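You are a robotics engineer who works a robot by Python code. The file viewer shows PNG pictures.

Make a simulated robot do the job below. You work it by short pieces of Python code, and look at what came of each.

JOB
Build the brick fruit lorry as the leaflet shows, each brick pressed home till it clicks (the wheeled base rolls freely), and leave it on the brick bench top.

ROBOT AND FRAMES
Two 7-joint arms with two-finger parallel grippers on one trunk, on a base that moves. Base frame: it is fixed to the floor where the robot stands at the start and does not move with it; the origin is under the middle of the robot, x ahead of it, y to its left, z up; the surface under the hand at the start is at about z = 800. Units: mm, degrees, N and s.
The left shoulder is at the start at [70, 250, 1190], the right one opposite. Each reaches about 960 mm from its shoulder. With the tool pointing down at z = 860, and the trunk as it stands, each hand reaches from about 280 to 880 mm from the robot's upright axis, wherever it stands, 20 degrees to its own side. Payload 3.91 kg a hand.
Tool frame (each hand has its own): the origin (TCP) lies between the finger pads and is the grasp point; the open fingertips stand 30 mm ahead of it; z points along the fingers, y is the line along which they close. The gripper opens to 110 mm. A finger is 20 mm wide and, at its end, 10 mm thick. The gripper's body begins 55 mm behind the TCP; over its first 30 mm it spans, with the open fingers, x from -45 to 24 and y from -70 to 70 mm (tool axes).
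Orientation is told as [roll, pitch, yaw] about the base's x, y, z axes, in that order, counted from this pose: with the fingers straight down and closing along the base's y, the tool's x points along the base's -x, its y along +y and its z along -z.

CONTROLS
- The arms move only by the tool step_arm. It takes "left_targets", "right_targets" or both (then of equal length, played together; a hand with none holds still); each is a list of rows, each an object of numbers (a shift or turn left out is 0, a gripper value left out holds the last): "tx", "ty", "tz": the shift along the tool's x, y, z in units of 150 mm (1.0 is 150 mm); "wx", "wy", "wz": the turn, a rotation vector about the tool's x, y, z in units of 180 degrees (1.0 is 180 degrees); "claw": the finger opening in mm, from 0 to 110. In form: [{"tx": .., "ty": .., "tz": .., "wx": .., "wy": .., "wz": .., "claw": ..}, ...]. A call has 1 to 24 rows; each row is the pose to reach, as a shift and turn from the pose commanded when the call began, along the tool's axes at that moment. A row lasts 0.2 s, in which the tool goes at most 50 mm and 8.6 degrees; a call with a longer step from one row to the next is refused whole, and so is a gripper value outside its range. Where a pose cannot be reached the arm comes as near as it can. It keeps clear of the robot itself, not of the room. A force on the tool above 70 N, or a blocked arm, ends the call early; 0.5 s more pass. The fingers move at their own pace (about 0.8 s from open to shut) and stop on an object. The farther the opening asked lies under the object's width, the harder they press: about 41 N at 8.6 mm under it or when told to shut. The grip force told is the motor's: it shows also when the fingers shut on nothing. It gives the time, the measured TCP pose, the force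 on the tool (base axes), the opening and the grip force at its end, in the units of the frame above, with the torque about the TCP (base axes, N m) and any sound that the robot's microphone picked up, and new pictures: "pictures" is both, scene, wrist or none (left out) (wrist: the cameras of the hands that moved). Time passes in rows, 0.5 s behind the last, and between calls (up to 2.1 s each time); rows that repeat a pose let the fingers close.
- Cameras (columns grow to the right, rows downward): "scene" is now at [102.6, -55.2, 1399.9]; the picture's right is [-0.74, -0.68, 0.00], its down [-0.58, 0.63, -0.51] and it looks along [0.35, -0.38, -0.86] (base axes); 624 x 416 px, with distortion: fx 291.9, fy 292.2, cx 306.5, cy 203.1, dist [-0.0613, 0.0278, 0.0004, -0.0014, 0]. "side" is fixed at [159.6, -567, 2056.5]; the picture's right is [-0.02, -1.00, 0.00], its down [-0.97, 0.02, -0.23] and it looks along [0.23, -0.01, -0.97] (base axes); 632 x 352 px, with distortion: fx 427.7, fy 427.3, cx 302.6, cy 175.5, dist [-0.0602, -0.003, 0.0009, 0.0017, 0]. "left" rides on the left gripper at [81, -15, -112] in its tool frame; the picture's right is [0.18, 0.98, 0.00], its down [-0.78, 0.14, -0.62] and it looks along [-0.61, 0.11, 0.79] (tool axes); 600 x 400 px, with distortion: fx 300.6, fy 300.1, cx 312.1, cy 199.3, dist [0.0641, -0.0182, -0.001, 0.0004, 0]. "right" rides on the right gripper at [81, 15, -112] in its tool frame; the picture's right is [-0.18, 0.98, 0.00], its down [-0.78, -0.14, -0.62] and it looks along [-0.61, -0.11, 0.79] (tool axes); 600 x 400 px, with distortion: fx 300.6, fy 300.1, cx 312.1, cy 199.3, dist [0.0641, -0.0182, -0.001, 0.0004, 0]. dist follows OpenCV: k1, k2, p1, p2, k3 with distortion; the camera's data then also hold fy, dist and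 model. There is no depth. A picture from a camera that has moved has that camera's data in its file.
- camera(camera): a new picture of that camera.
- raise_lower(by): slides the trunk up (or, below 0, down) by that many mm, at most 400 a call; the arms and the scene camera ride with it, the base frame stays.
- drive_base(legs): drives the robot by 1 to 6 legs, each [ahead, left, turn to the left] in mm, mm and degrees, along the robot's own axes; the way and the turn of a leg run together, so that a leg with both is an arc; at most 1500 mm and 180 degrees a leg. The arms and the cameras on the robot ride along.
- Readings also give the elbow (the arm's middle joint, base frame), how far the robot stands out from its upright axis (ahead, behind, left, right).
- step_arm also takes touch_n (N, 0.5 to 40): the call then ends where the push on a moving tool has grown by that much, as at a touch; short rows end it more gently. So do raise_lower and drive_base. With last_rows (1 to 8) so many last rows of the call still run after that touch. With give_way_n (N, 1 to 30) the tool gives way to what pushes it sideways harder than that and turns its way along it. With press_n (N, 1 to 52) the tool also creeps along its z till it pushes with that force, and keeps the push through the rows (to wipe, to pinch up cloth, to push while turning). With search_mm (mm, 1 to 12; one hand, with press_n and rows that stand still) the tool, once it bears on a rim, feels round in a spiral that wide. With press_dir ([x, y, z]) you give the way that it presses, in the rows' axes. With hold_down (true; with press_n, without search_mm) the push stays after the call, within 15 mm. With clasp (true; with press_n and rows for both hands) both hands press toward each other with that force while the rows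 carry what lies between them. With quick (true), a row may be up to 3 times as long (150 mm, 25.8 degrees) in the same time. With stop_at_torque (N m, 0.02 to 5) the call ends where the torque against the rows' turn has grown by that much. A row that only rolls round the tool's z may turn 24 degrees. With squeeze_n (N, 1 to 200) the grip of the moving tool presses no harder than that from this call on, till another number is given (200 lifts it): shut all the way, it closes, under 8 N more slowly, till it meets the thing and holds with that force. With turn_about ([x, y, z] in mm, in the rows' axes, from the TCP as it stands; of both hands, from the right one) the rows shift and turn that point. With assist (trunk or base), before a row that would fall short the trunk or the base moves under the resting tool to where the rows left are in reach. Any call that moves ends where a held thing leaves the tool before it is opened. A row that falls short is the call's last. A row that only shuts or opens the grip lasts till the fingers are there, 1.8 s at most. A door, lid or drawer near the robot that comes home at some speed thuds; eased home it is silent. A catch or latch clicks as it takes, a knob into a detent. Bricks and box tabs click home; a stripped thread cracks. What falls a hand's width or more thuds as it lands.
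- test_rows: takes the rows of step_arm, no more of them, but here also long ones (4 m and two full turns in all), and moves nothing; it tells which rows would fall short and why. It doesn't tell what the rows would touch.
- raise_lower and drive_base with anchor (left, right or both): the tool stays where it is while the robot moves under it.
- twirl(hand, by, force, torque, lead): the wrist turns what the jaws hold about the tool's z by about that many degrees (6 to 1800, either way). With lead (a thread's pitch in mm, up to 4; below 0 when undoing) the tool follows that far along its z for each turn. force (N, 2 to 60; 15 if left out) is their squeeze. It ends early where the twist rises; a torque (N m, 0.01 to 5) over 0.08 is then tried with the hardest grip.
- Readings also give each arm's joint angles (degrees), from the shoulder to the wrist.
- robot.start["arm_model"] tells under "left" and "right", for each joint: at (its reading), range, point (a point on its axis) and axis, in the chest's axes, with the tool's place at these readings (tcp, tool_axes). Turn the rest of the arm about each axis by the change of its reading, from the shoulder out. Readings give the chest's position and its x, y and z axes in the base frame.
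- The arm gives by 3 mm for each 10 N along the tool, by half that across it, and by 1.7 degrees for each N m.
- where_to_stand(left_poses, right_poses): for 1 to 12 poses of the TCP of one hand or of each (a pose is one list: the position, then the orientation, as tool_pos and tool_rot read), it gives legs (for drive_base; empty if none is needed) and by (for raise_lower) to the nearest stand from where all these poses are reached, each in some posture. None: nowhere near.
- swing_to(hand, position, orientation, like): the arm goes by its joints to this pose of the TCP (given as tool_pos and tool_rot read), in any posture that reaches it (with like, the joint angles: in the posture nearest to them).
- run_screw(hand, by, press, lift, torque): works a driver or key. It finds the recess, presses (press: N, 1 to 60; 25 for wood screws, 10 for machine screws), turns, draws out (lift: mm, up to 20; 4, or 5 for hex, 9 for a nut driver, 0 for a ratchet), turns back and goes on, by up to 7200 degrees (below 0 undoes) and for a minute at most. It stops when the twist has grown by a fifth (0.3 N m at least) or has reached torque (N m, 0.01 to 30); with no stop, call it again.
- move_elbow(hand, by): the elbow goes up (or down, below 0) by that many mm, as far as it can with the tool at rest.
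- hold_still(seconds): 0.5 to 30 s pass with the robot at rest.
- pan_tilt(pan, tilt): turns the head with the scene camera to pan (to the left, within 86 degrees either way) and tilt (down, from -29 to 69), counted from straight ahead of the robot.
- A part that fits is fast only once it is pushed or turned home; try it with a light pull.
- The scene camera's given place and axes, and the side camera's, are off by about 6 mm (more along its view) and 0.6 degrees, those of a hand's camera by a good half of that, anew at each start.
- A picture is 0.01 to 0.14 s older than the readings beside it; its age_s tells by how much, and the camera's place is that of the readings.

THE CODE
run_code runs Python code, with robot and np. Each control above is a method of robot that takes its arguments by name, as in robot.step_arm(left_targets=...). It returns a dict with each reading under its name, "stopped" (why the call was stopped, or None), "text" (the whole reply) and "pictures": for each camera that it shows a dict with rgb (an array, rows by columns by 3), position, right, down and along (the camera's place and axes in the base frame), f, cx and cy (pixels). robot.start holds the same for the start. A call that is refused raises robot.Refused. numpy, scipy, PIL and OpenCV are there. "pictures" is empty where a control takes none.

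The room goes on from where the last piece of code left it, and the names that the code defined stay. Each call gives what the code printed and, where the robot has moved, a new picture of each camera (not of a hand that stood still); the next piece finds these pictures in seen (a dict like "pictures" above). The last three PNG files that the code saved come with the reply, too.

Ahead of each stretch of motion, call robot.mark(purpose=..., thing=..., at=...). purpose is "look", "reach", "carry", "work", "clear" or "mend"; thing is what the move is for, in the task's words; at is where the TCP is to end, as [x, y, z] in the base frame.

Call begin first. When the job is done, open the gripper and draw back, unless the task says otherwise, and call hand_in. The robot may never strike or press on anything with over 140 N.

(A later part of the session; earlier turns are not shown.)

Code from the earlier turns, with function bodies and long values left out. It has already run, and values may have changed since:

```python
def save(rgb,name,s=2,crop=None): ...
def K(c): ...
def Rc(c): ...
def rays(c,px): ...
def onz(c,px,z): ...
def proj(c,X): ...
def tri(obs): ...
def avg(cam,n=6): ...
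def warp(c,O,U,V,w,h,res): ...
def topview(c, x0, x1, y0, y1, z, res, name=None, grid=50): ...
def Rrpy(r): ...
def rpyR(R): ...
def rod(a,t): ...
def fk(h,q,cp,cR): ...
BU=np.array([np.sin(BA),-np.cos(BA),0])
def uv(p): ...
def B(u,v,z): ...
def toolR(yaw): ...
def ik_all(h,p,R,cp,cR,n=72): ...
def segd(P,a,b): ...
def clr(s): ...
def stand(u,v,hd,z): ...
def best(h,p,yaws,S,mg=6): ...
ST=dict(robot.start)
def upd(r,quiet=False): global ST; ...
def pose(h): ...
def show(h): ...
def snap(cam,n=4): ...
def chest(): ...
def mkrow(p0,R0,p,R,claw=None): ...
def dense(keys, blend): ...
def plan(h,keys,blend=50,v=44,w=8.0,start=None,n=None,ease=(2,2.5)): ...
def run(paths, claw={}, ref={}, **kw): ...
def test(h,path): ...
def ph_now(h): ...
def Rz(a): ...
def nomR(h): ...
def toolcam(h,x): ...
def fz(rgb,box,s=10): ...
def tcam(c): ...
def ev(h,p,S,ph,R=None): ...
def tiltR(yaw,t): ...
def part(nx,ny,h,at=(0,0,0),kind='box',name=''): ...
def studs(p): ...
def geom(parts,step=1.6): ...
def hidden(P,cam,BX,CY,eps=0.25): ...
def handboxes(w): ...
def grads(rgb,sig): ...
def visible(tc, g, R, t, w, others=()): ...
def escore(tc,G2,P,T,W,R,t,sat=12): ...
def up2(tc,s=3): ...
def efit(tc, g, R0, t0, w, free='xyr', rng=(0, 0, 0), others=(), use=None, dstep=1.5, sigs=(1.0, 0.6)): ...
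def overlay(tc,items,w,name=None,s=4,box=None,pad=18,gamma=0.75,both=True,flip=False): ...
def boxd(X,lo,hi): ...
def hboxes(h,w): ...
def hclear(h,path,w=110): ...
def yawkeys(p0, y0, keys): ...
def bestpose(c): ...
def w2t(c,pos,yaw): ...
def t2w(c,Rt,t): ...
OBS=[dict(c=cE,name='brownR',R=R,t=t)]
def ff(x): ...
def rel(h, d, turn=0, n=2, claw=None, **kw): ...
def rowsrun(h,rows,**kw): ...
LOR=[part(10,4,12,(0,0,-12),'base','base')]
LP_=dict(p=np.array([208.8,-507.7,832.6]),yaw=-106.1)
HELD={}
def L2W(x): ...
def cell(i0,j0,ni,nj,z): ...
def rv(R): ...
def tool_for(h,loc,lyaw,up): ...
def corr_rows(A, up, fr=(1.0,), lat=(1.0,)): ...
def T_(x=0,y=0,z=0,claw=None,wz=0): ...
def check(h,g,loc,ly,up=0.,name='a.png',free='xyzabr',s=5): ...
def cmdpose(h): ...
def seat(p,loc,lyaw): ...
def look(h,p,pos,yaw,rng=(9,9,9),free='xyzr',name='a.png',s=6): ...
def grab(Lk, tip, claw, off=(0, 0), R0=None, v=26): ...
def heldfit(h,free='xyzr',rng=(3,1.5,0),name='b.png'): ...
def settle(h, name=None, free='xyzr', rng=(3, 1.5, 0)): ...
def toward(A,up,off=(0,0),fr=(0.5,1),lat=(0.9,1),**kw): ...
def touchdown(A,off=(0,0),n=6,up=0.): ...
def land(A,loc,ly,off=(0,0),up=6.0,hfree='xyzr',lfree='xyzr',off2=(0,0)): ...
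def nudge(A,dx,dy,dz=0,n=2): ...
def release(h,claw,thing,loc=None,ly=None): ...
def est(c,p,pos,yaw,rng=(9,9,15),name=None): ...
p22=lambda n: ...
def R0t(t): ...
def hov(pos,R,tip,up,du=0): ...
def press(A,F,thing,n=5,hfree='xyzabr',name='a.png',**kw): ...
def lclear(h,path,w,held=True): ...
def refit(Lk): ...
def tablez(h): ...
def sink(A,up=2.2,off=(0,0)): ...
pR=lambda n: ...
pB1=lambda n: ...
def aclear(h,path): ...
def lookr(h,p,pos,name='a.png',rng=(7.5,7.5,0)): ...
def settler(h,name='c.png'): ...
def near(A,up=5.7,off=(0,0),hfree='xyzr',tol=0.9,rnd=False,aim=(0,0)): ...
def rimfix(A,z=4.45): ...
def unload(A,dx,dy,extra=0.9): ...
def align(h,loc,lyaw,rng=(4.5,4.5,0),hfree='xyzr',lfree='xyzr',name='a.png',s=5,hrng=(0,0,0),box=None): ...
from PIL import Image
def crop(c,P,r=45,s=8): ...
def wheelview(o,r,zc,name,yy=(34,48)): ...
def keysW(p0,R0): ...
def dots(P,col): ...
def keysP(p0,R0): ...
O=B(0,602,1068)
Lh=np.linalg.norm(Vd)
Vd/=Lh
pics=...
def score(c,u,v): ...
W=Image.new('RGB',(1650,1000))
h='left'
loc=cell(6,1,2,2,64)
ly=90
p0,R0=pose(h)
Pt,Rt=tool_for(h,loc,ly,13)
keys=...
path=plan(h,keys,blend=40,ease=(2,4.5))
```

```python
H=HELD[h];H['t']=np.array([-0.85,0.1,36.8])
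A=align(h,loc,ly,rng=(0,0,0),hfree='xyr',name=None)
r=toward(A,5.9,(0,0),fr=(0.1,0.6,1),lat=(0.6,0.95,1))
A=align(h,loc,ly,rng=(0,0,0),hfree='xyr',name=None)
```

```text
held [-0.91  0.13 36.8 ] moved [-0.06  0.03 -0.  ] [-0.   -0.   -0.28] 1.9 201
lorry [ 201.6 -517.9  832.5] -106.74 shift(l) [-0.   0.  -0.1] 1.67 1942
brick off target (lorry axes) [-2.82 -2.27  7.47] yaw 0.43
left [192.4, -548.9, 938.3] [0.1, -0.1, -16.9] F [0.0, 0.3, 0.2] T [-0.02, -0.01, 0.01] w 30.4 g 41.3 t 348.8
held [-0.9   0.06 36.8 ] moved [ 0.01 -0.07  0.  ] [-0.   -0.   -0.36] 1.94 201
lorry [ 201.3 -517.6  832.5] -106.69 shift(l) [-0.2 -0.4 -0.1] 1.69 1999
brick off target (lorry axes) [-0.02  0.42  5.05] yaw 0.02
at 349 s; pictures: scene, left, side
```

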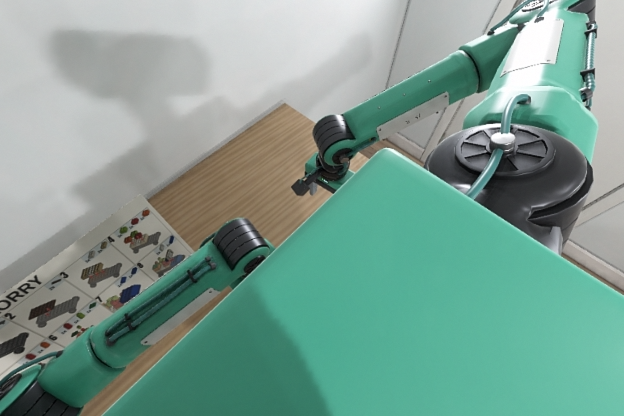

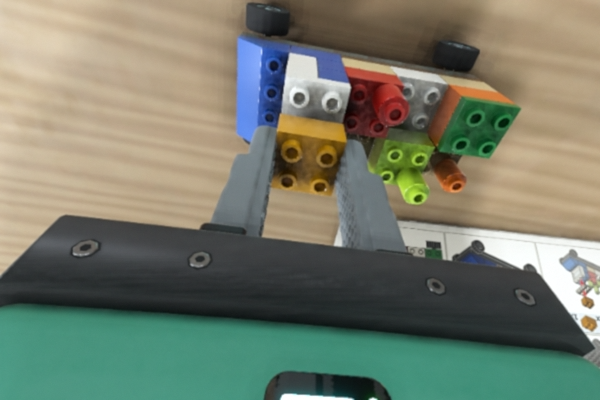

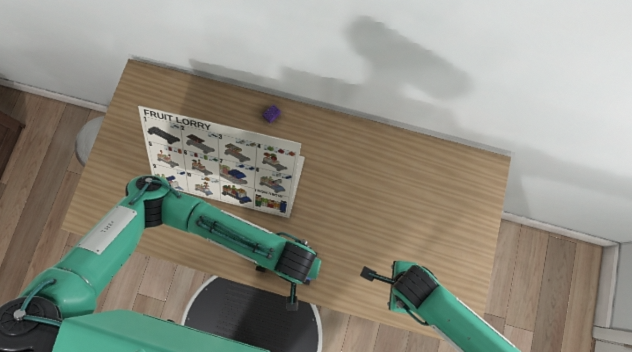

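```python
r=toward(A,2.4,(0,0.05),fr=(0.0,0.4,0.75,1),lat=(1,1,1,1))
A=align(h,loc,ly,rng=(0,0,0),hfree='xyr',name=None)
```

```text
left [190.5, -548.4, 937.6] [0.0, -0.1, -16.9] F [-0.3, -0.8, 3.8] T [-0.04, -0.05, -0.02] w 30.4 g 40.9 t 350.0
held [-0.9   0.07 36.8 ] moved [ 0.    0.01 -0.  ] [-0.   -0.   -0.42] 1.96 201
lorry [ 200.9 -517.4  831.9] -106.71 shift(l) [-0.  -0.4 -0.7] 1.68 1982
brick off target (lorry axes) [ 0.32 -0.42  3.51] yaw 0.04
at 350 s; pictures: scene, side
```

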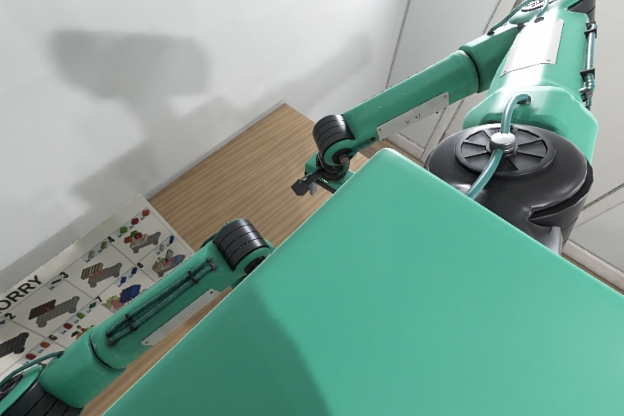

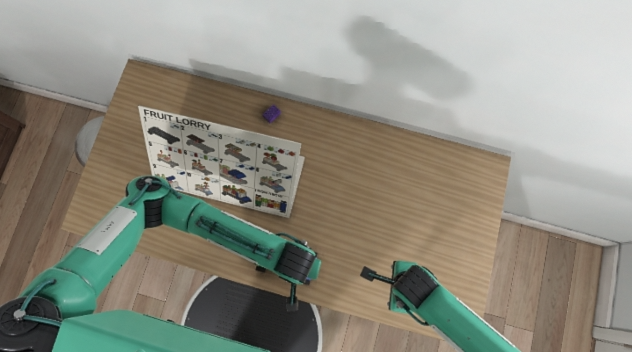

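```python
r=nudge(A,-0.15,1.3,-0.2,n=3)
A=align(h,loc,ly,rng=(0,0,0),hfree='xyr',name=None)
```

```text
left [190.8, -548.3, 937.6] [0.0, -0.1, -16.9] F [-2.2, 0.6, 4.3] T [-0.04, 0.0, -0.03] w 30.4 g 40.6 t 350.7
held [-0.88  0.06 36.8 ] moved [ 0.01 -0.   -0.  ] [-0.   -0.   -0.46] 1.95 201
lorry [ 201.1 -517.3  831.9] -106.76 shift(l) [-0.2  0.2 -0.7] 1.68 1982
brick off target (lorry axes) [ 0.33 -0.33  3.54] yaw 0.11
at 351 s; pictures: scene, side
```

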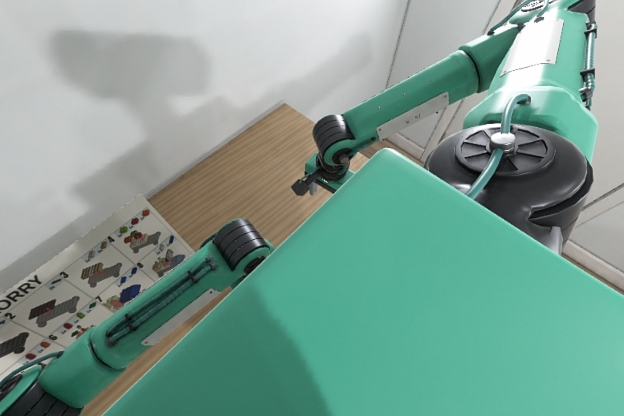

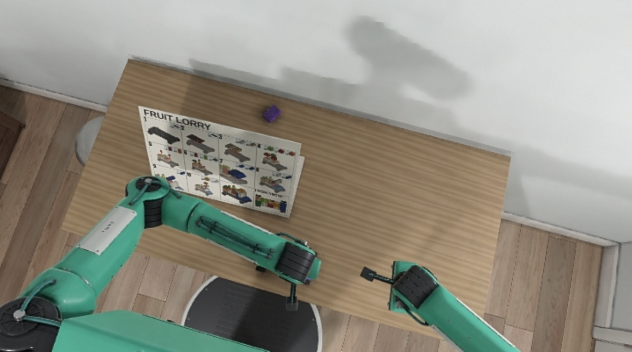

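```python
A=press(A,25,'yellow 2x2 brick',n=5,hfree='xyzr');print(A['click'])
```

```text
left [190.1, -550.1, 937.5] [-0.2, -0.4, -17.1] F [-3.2, -0.2, 25.3] T [0.01, -0.14, -0.04] w 30.4 g 40.9 t 351.9
held [-0.97  0.08 36.93] moved [-0.09  0.02  0.13] [-0.   -0.   -0.44] 1.93 201
lorry [ 200.9 -518.8  832.5] -106.72 shift(l) [ 1.6  0.3 -0.1] 1.7 1990
brick off target (lorry axes) [0.29 0.03 3.1 ] yaw -0.09
False
at 352 s; pictures: scene, side, a.png
```

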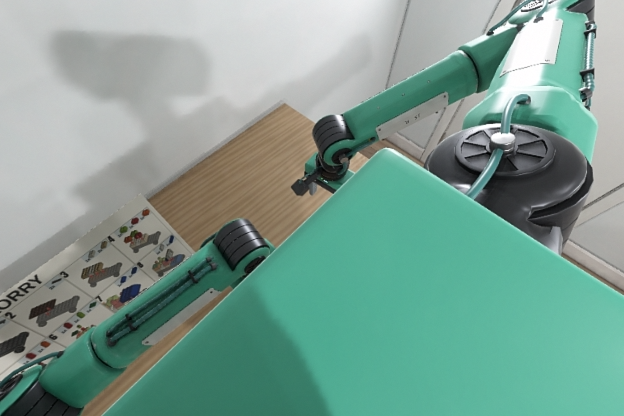

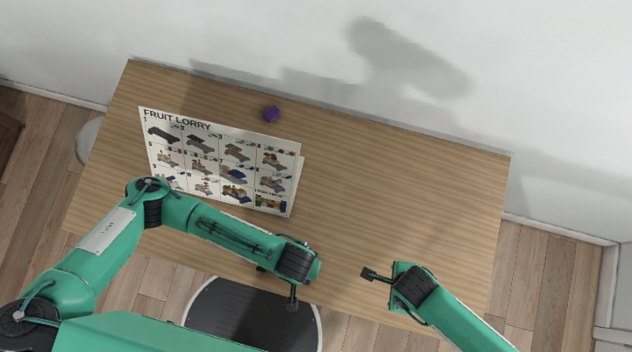

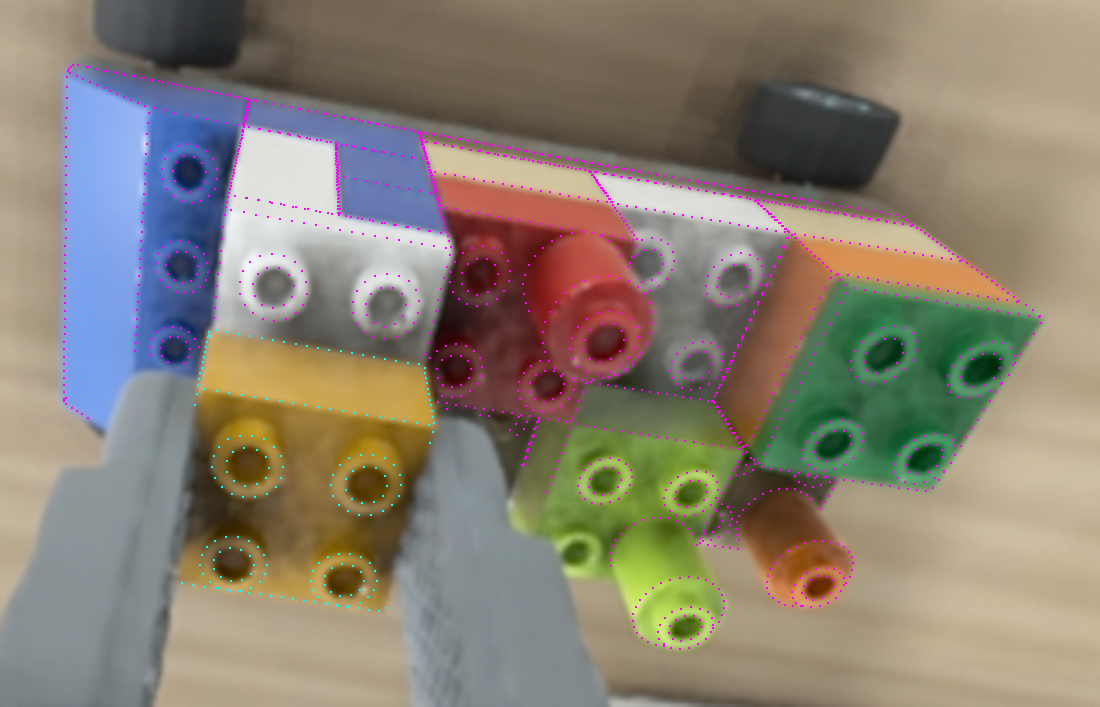

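```python
rimfix(A,4.3)
robot.mark(purpose='mend',thing='yellow 2x2 brick',at=tool_for(h,loc,ly,0)[0].round().tolist())
u=0.3*ST['left_contact_force'][2]+1.5
r=rowsrun(h,[T_(*(A['Rl']@[0,0,u*0.6])),T_(*(A['Rl']@[0,0,u]))])
A=align(h,loc,ly,rng=(2,0,0),hfree='xyr',name=None)
```

```text
rim-corrected [ 0.39 -0.68  4.3 ]
left [191.4, -547.8, 937.6] [0.2, -0.1, -17.0] F [-1.3, 0.5, 5.2] T [0.06, 0.0, 0.07] w 30.4 g 40.9 t 352.7
held [-2.900e-01 -3.000e-02  3.573e+01] moved [-0.02 -0.02  0.  ] [-0.   -0.   -0.41] 1.93 202
lorry [ 201.5 -516.9  833.1] -106.77 shift(l) [-2.  -0.   0.5] 1.68 1988
brick off target (lorry axes) [ 0.4  -0.54  4.27] yaw 0.08
at 353 s; pictures: scene, side
```

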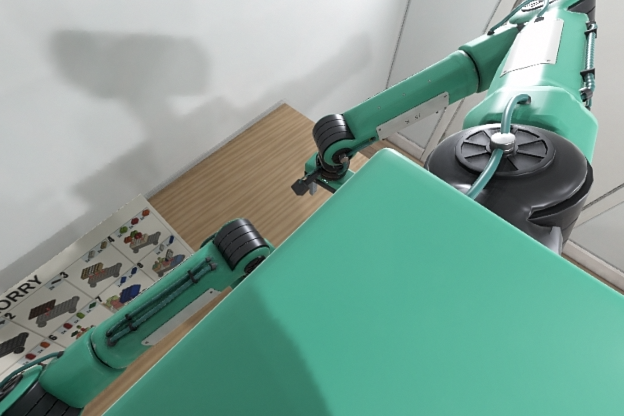

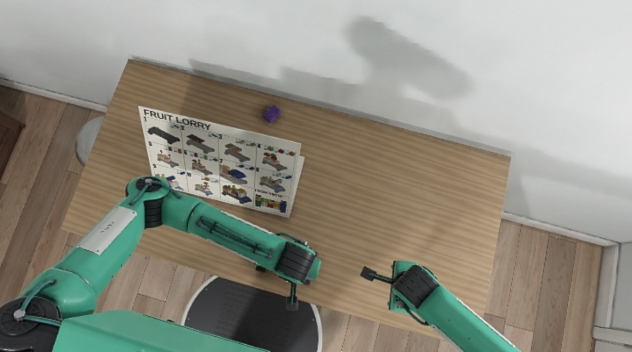

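```python
r=rowsrun(h,[T_(*(A['Rl']@[0,0,2.5])),T_(*(A['Rl']@[-0.1,0.1,2.6])),T_(*(A['Rl']@[-0.4,0.35,2.6]))])
A=align(h,loc,ly,rng=(2,0,0),hfree='xyr',name=None)
```

```text
left [192.8, -549.3, 937.3] [0.2, -0.1, -17.0] F [-0.5, -0.9, -0.6] T [-0.03, 0.01, 0.02] w 30.4 g 40.9 t 353.4
held [-0.28 -0.05 35.73] moved [ 0.02 -0.01  0.  ] [-0.   -0.   -0.43] 1.93 202
lorry [ 201.8 -518.1  831.7] -106.78 shift(l) [ 1.   0.7 -0.9] 1.68 2021
brick off target (lorry axes) [-0.3   1.15  5.49] yaw 0.08
at 353 s; pictures: scene, side
```

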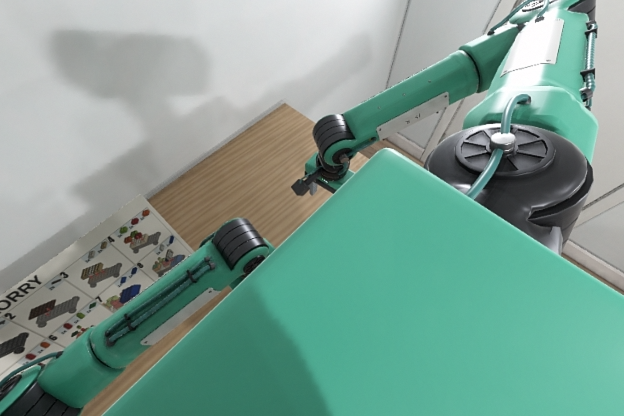

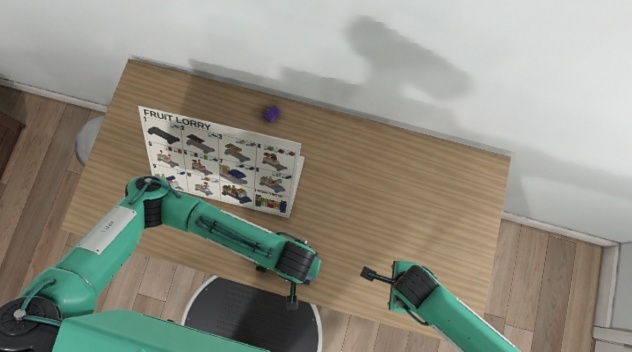

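```python
A['ey']=0
r=toward(A,2.4,(-0.28,0.42),fr=(0.0,0.3,0.7,1),lat=(1,1,1,1))
A=align(h,loc,ly,rng=(0,0,0),hfree='xyr',name=None)
```

```text
left [192.5, -548.8, 937.7] [0.0, -0.1, -16.8] F [0.5, -0.1, 3.8] T [-0.04, 0.01, -0.01] w 30.4 g 41.1 t 354.4
held [-2.900e-01 -3.000e-02  3.573e+01] moved [-0.01  0.02 -0.  ] [-0.   -0.   -0.35] 1.87 201
lorry [ 201.1 -519.2  832.8] -106.62 shift(l) [ 1.3 -0.4  0.2] 1.69 1978
brick off target (lorry axes) [-1.46 -0.25  4.58] yaw -0.0
at 355 s; pictures: scene, side
```

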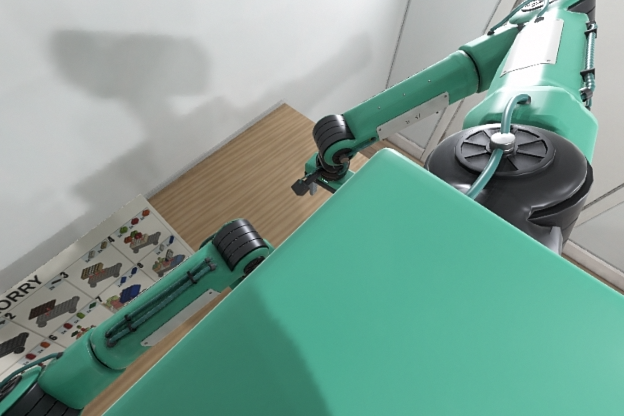

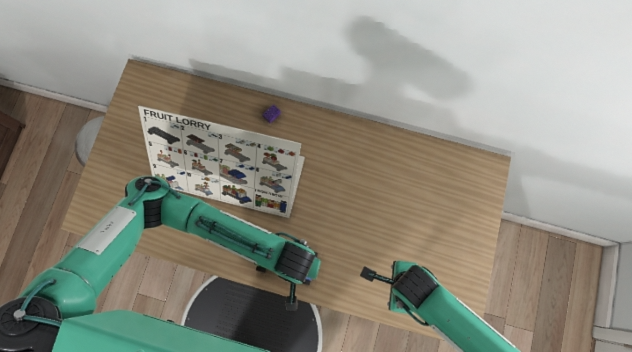

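```python
r=rowsrun(h,[T_(*(A['Rl']@[0,0,2.0])),T_(*(A['Rl']@[0,0,2.4])),T_(*(A['Rl']@[0.7,0,2.4])),T_(*(A['Rl']@[1.4,0,2.4]))])
A=align(h,loc,ly,rng=(2,0,0),hfree='xyr',name=None)
A=align(h,loc,ly,rng=(0,0,0),hfree='xyr',name=None)
```

```text
left [193.0, -548.4, 937.5] [0.1, -0.1, -16.9] F [-0.3, 0.4, -0.2] T [0.0, -0.03, 0.03] w 30.4 g 41.1 t 355.5
held [-0.28 -0.07 35.73] moved [ 0.01 -0.04  0.  ] [-0.   -0.   -0.65] 1.89 201
lorry [ 201.6 -517.9  832.4] -106.74 shift(l) [-1.4  0.  -0.2] 1.68 1990
brick off target (lorry axes) [-1.18  0.46  5.09] yaw 0.34
held [-0.28 -0.07 35.73] moved [-0.   -0.01  0.  ] [-0.   -0.   -0.63] 1.89 201
lorry [ 201.6 -517.9  832.4] -106.74 shift(l) [-0.   0.  -0.2] 1.68 1989
brick off target (lorry axes) [-1.18  0.46  5.09] yaw 0.32
at 356 s; pictures: scene, side
```

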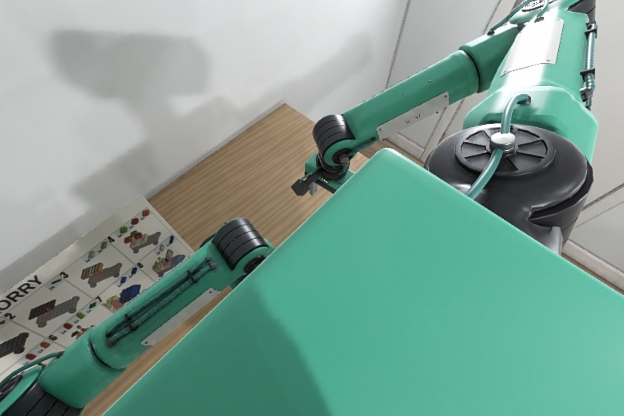

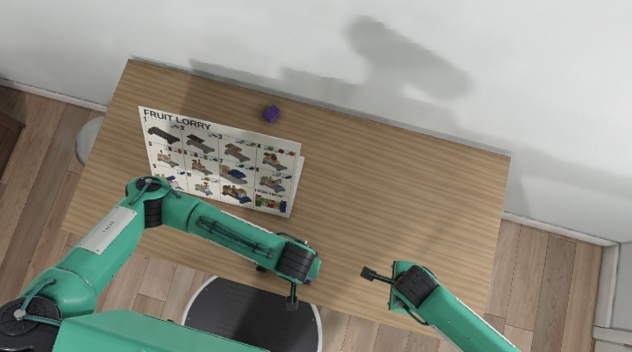

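```python
r=nudge(A,0.6,0,-0.5,n=2)
A=align(h,loc,ly,rng=(0,0,0),hfree='xyr',name=None)
```

```text
left [191.6, -550.8, 937.5] [0.1, -0.1, -16.8] F [-0.5, 0.3, -0.4] T [0.0, 0.0, 0.02] w 30.4 g 40.9 t 356.0
held [-0.29 -0.05 35.73] moved [-0.    0.02 -0.  ] [-0.   -0.   -0.36] 1.94 202
lorry [ 201.4 -519.2  832.6] -106.69 shift(l) [ 1.3  0.2 -0. ] 1.7 1997
brick off target (lorry axes) [-0.2   0.01  5.3 ] yaw 0.05
at 356 s; pictures: scene, side
```

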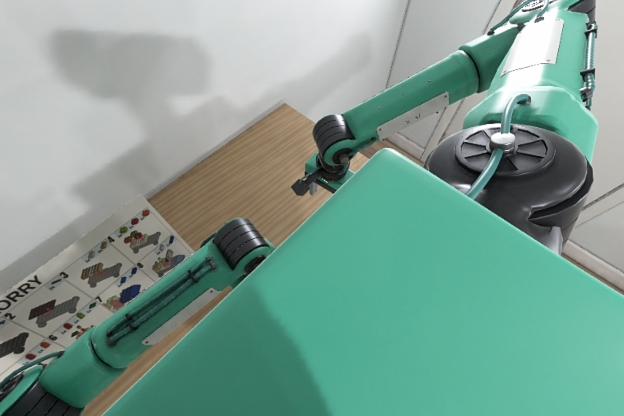

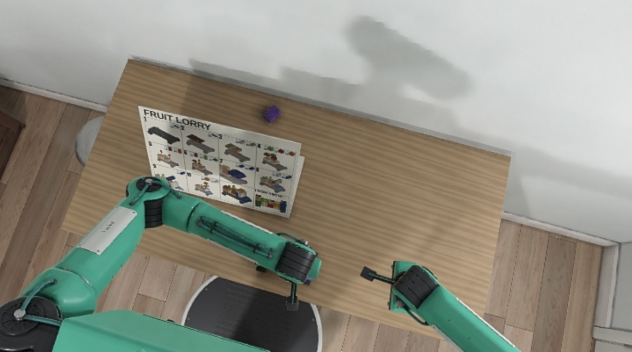

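```python
r=rowsrun(h,[T_(*(A['Rl']@np.array(d))) for d in [(0.05,0.1,-0.7),(0.05,0.2,-1.6),(0.05,0.2,-2.7)]])
A=align(h,loc,ly,rng=(0,0,0),hfree='xyr',name=None)
```

```text
left [193.0, -550.6, 937.0] [0.0, -0.1, -16.8] F [-1.2, 0.5, 5.4] T [0.01, 0.01, 0.02] w 30.4 g 40.9 t 356.8
held [-0.28 -0.04 35.73] moved [ 0.    0.01 -0.  ] [-0.   -0.   -0.43] 1.92 202
lorry [ 201.5 -519.7  832.9] -106.6 shift(l) [0.4 0.3 0.3] 1.67 1982
brick off target (lorry axes) [-0.38 -0.02  3.37] yaw 0.02
at 357 s; pictures: scene, side
```

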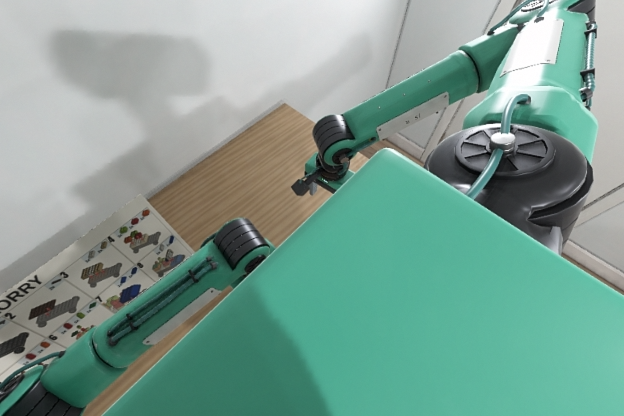

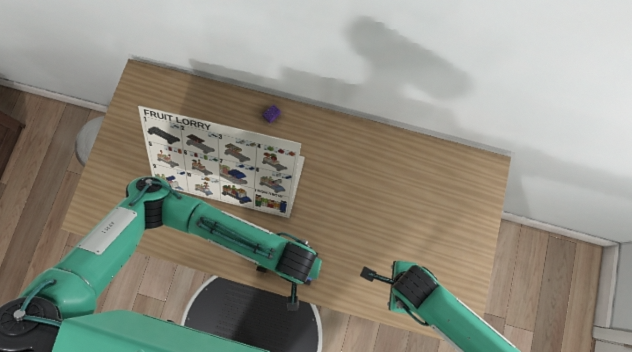

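```python
A=press(A,26,'yellow 2x2 brick',n=5,hfree='xyr');print(A['click'])
```

```text
['heard: click']
left [192.3, -552.6, 933.1] [-0.3, 0.0, -16.7] F [-2.3, 0.8, 27.6] T [0.06, 0.02, 0.09] w 30.4 g 41.3 t 358.1
held [-0.24 -0.04 35.73] moved [ 0.04  0.   -0.  ] [-0.   -0.   -0.39] 2.06 182
lorry [ 201.3 -521.4  832.8] -106.55 shift(l) [1.7 0.3 0.2] 1.68 1986
brick off target (lorry axes) [-0.37  0.06  0.04] yaw 0.01
True
at 358 s; pictures: scene, left, side, a.png
```

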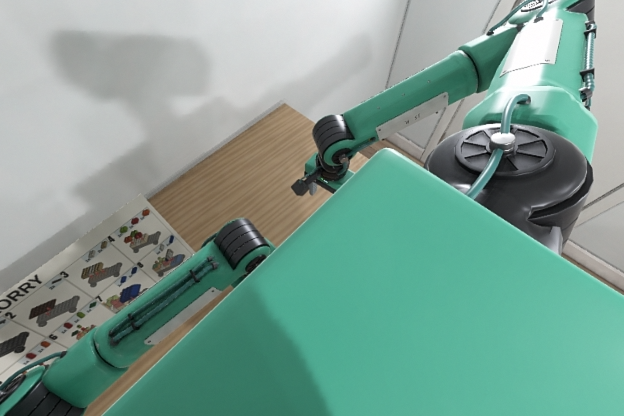

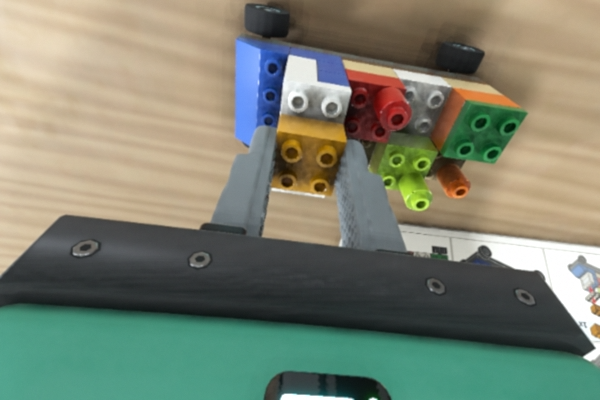

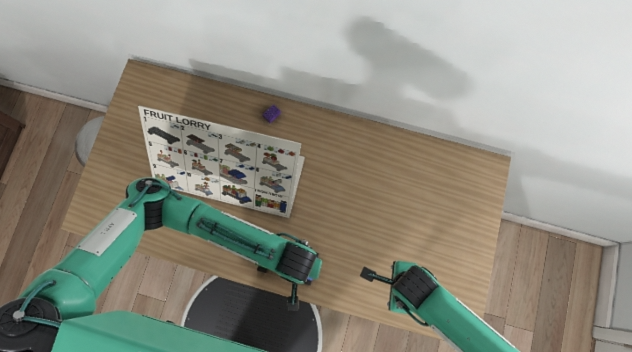

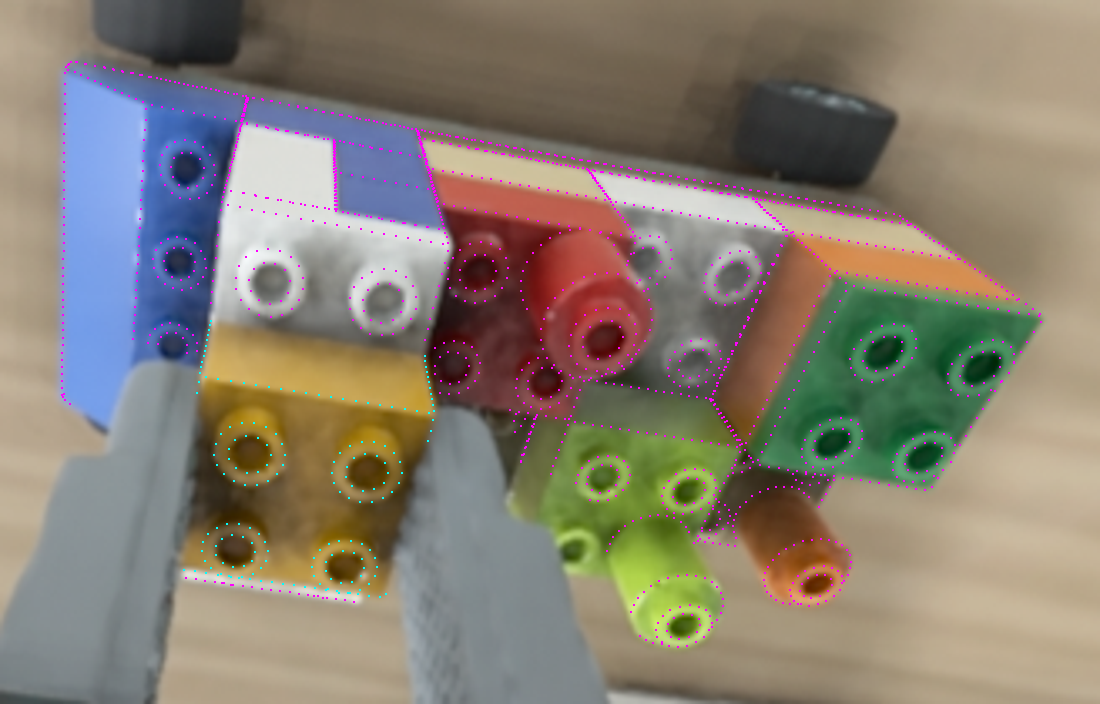

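```python
release('left',48,'yellow 2x2 brick',loc,ly)
p0,R0=pose('left')
Pe=B(260,345,1040)
path=plan('left',[(p0+[0,0,55],R0),(Pe,toolR(-25))],blend=40,ease=(2,3))
lclear('left',path,48,held=False);hclear('left',path,80)
robot.mark(purpose='clear',thing='yellow 2x2 brick',at=Pe.round().tolist())
r=run({'left':path},claw={'left':[48,48,60,80]})
c=snap('left',6);tc=tcam(c);gl=geom(LOR)
Rl,tl,s2,n2=efit(tc,gl,*w2t(c,LP_['p'],LP_['yaw']),c['w'],'xyzabr',rng=(6,6,0));pw,yw=t2w(c,Rl,tl);print(pw.round(1),uv(pw).round(),round(yw,1),s2,n2)
overlay(tc,[(gl,Rl,tl)],c['w'],'a.png',s=5,both=True)
```

```text
left [192.1, -550.9, 931.5] [0.1, -0.4, -16.8] F [0.0, 0.5, 0.2] T [0.0, 0.01, 0.0] w 48.6 g 0.0 t 359.0
lorry clearance hand 6.9 brick 99.0 at 0 / 25
leaflet 146 at 0 / 9 wall 435
["left joints allow a turn about the tool's z of: [280.0, -90.0]"]
left [259.5, -343.7, 1042.1] [0.0, 0.0, -25.1] F [-0.1, -0.6, -1.0] w 80.0 g 0.0 q [58.4, 35.1, -87.3, 137.3, 60.7, -98.0, 90.9] el [402.4, -3.4, 1191.3] chest [-70.7, -349.7, 1367.8] t 361.1
[ 199.3 -520.9  833.4] [445. 336.] -106.6 1.7708368470989884 2329
at 361 s; pictures: scene, left, side, a.png
```

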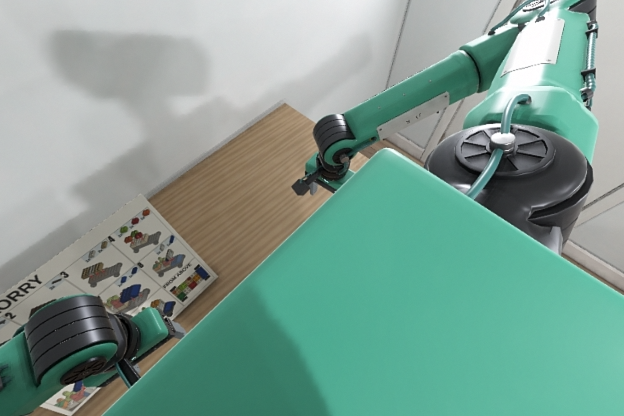

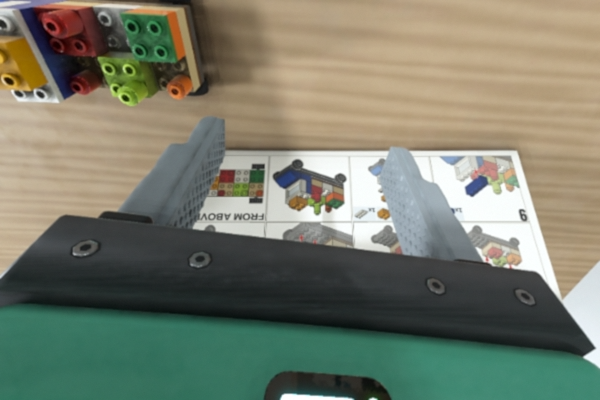

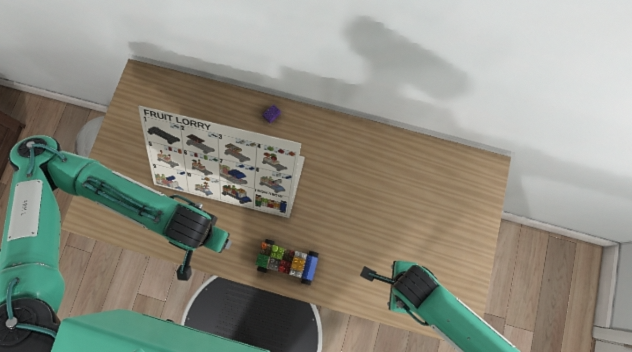

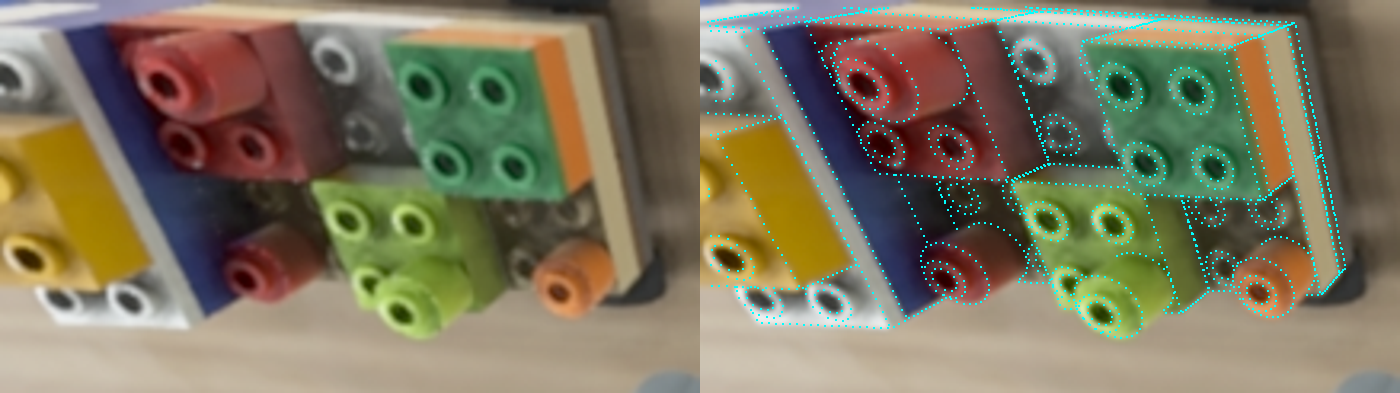

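```python
c2_=snap('left',6);Rl2,tl2,s2,n2=efit(tcam(c2_),gl,Rl,tl,c2_['w'],'xyzabr');print('moved',(tl2-tl).round(2))
ss=[robot.camera(camera='side')['pictures']['side'] for i in range(6)];cs_=dict(ss[0]);cs_['rgb']=np.mean([s['rgb'] for s in ss],0).astype(np.float32)
ex=Rz(LP_['yaw'])@[1,0,0];ey=Rz(LP_['yaw'])@[0,1,0]
top=warp(cs_,np.r_[pw[:2],885]-100*ex+60*ey,ex,-ey,200,120,0.28)
ss=[robot.camera(camera='scene')['pictures']['scene'] for i in range(6)];cc=dict(ss[0]);cc['rgb']=np.mean([s['rgb'] for s in ss],0).astype(np.float32)
lf=warp(cc,O+310*BU+215*Vd,BU,Vd,115,80,0.17)
W=Image.new('RGB',(1420,480));W.paste(Image.fromarray(np.clip(top,0,255).astype(np.uint8)),(0,0));W.paste(Image.fromarray(np.clip(lf,0,255).astype(np.uint8)),(730,0));W.save('b.png')
```

```text
moved [-0.02 -0.04 -0.02]
at 361 s; pictures: b.png
```

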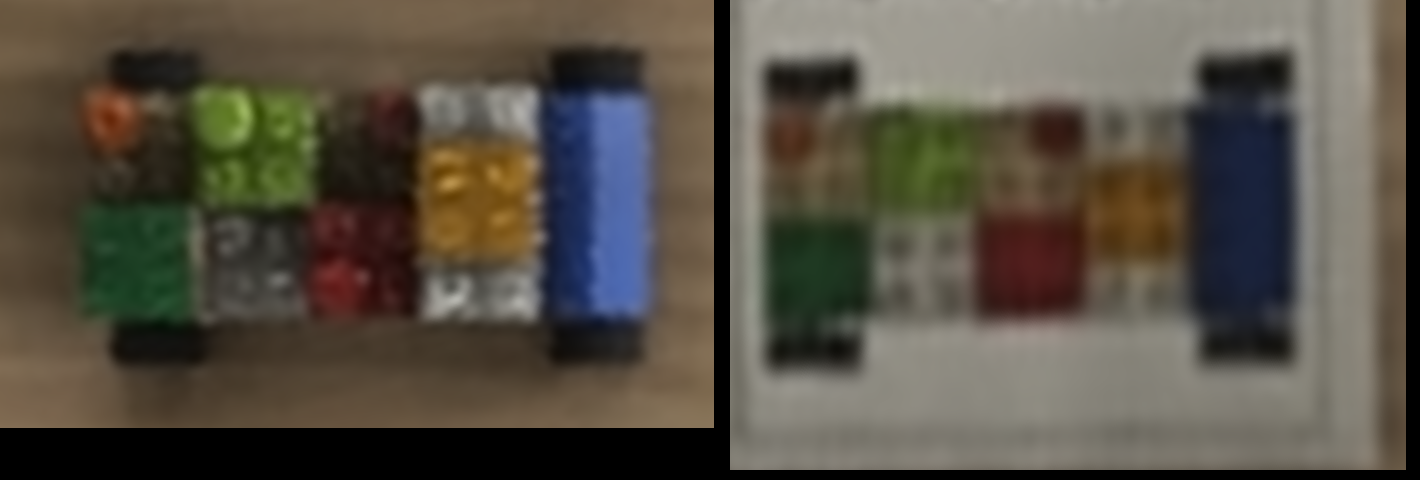

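Request:
hand_in()

```text
Handed in.
```

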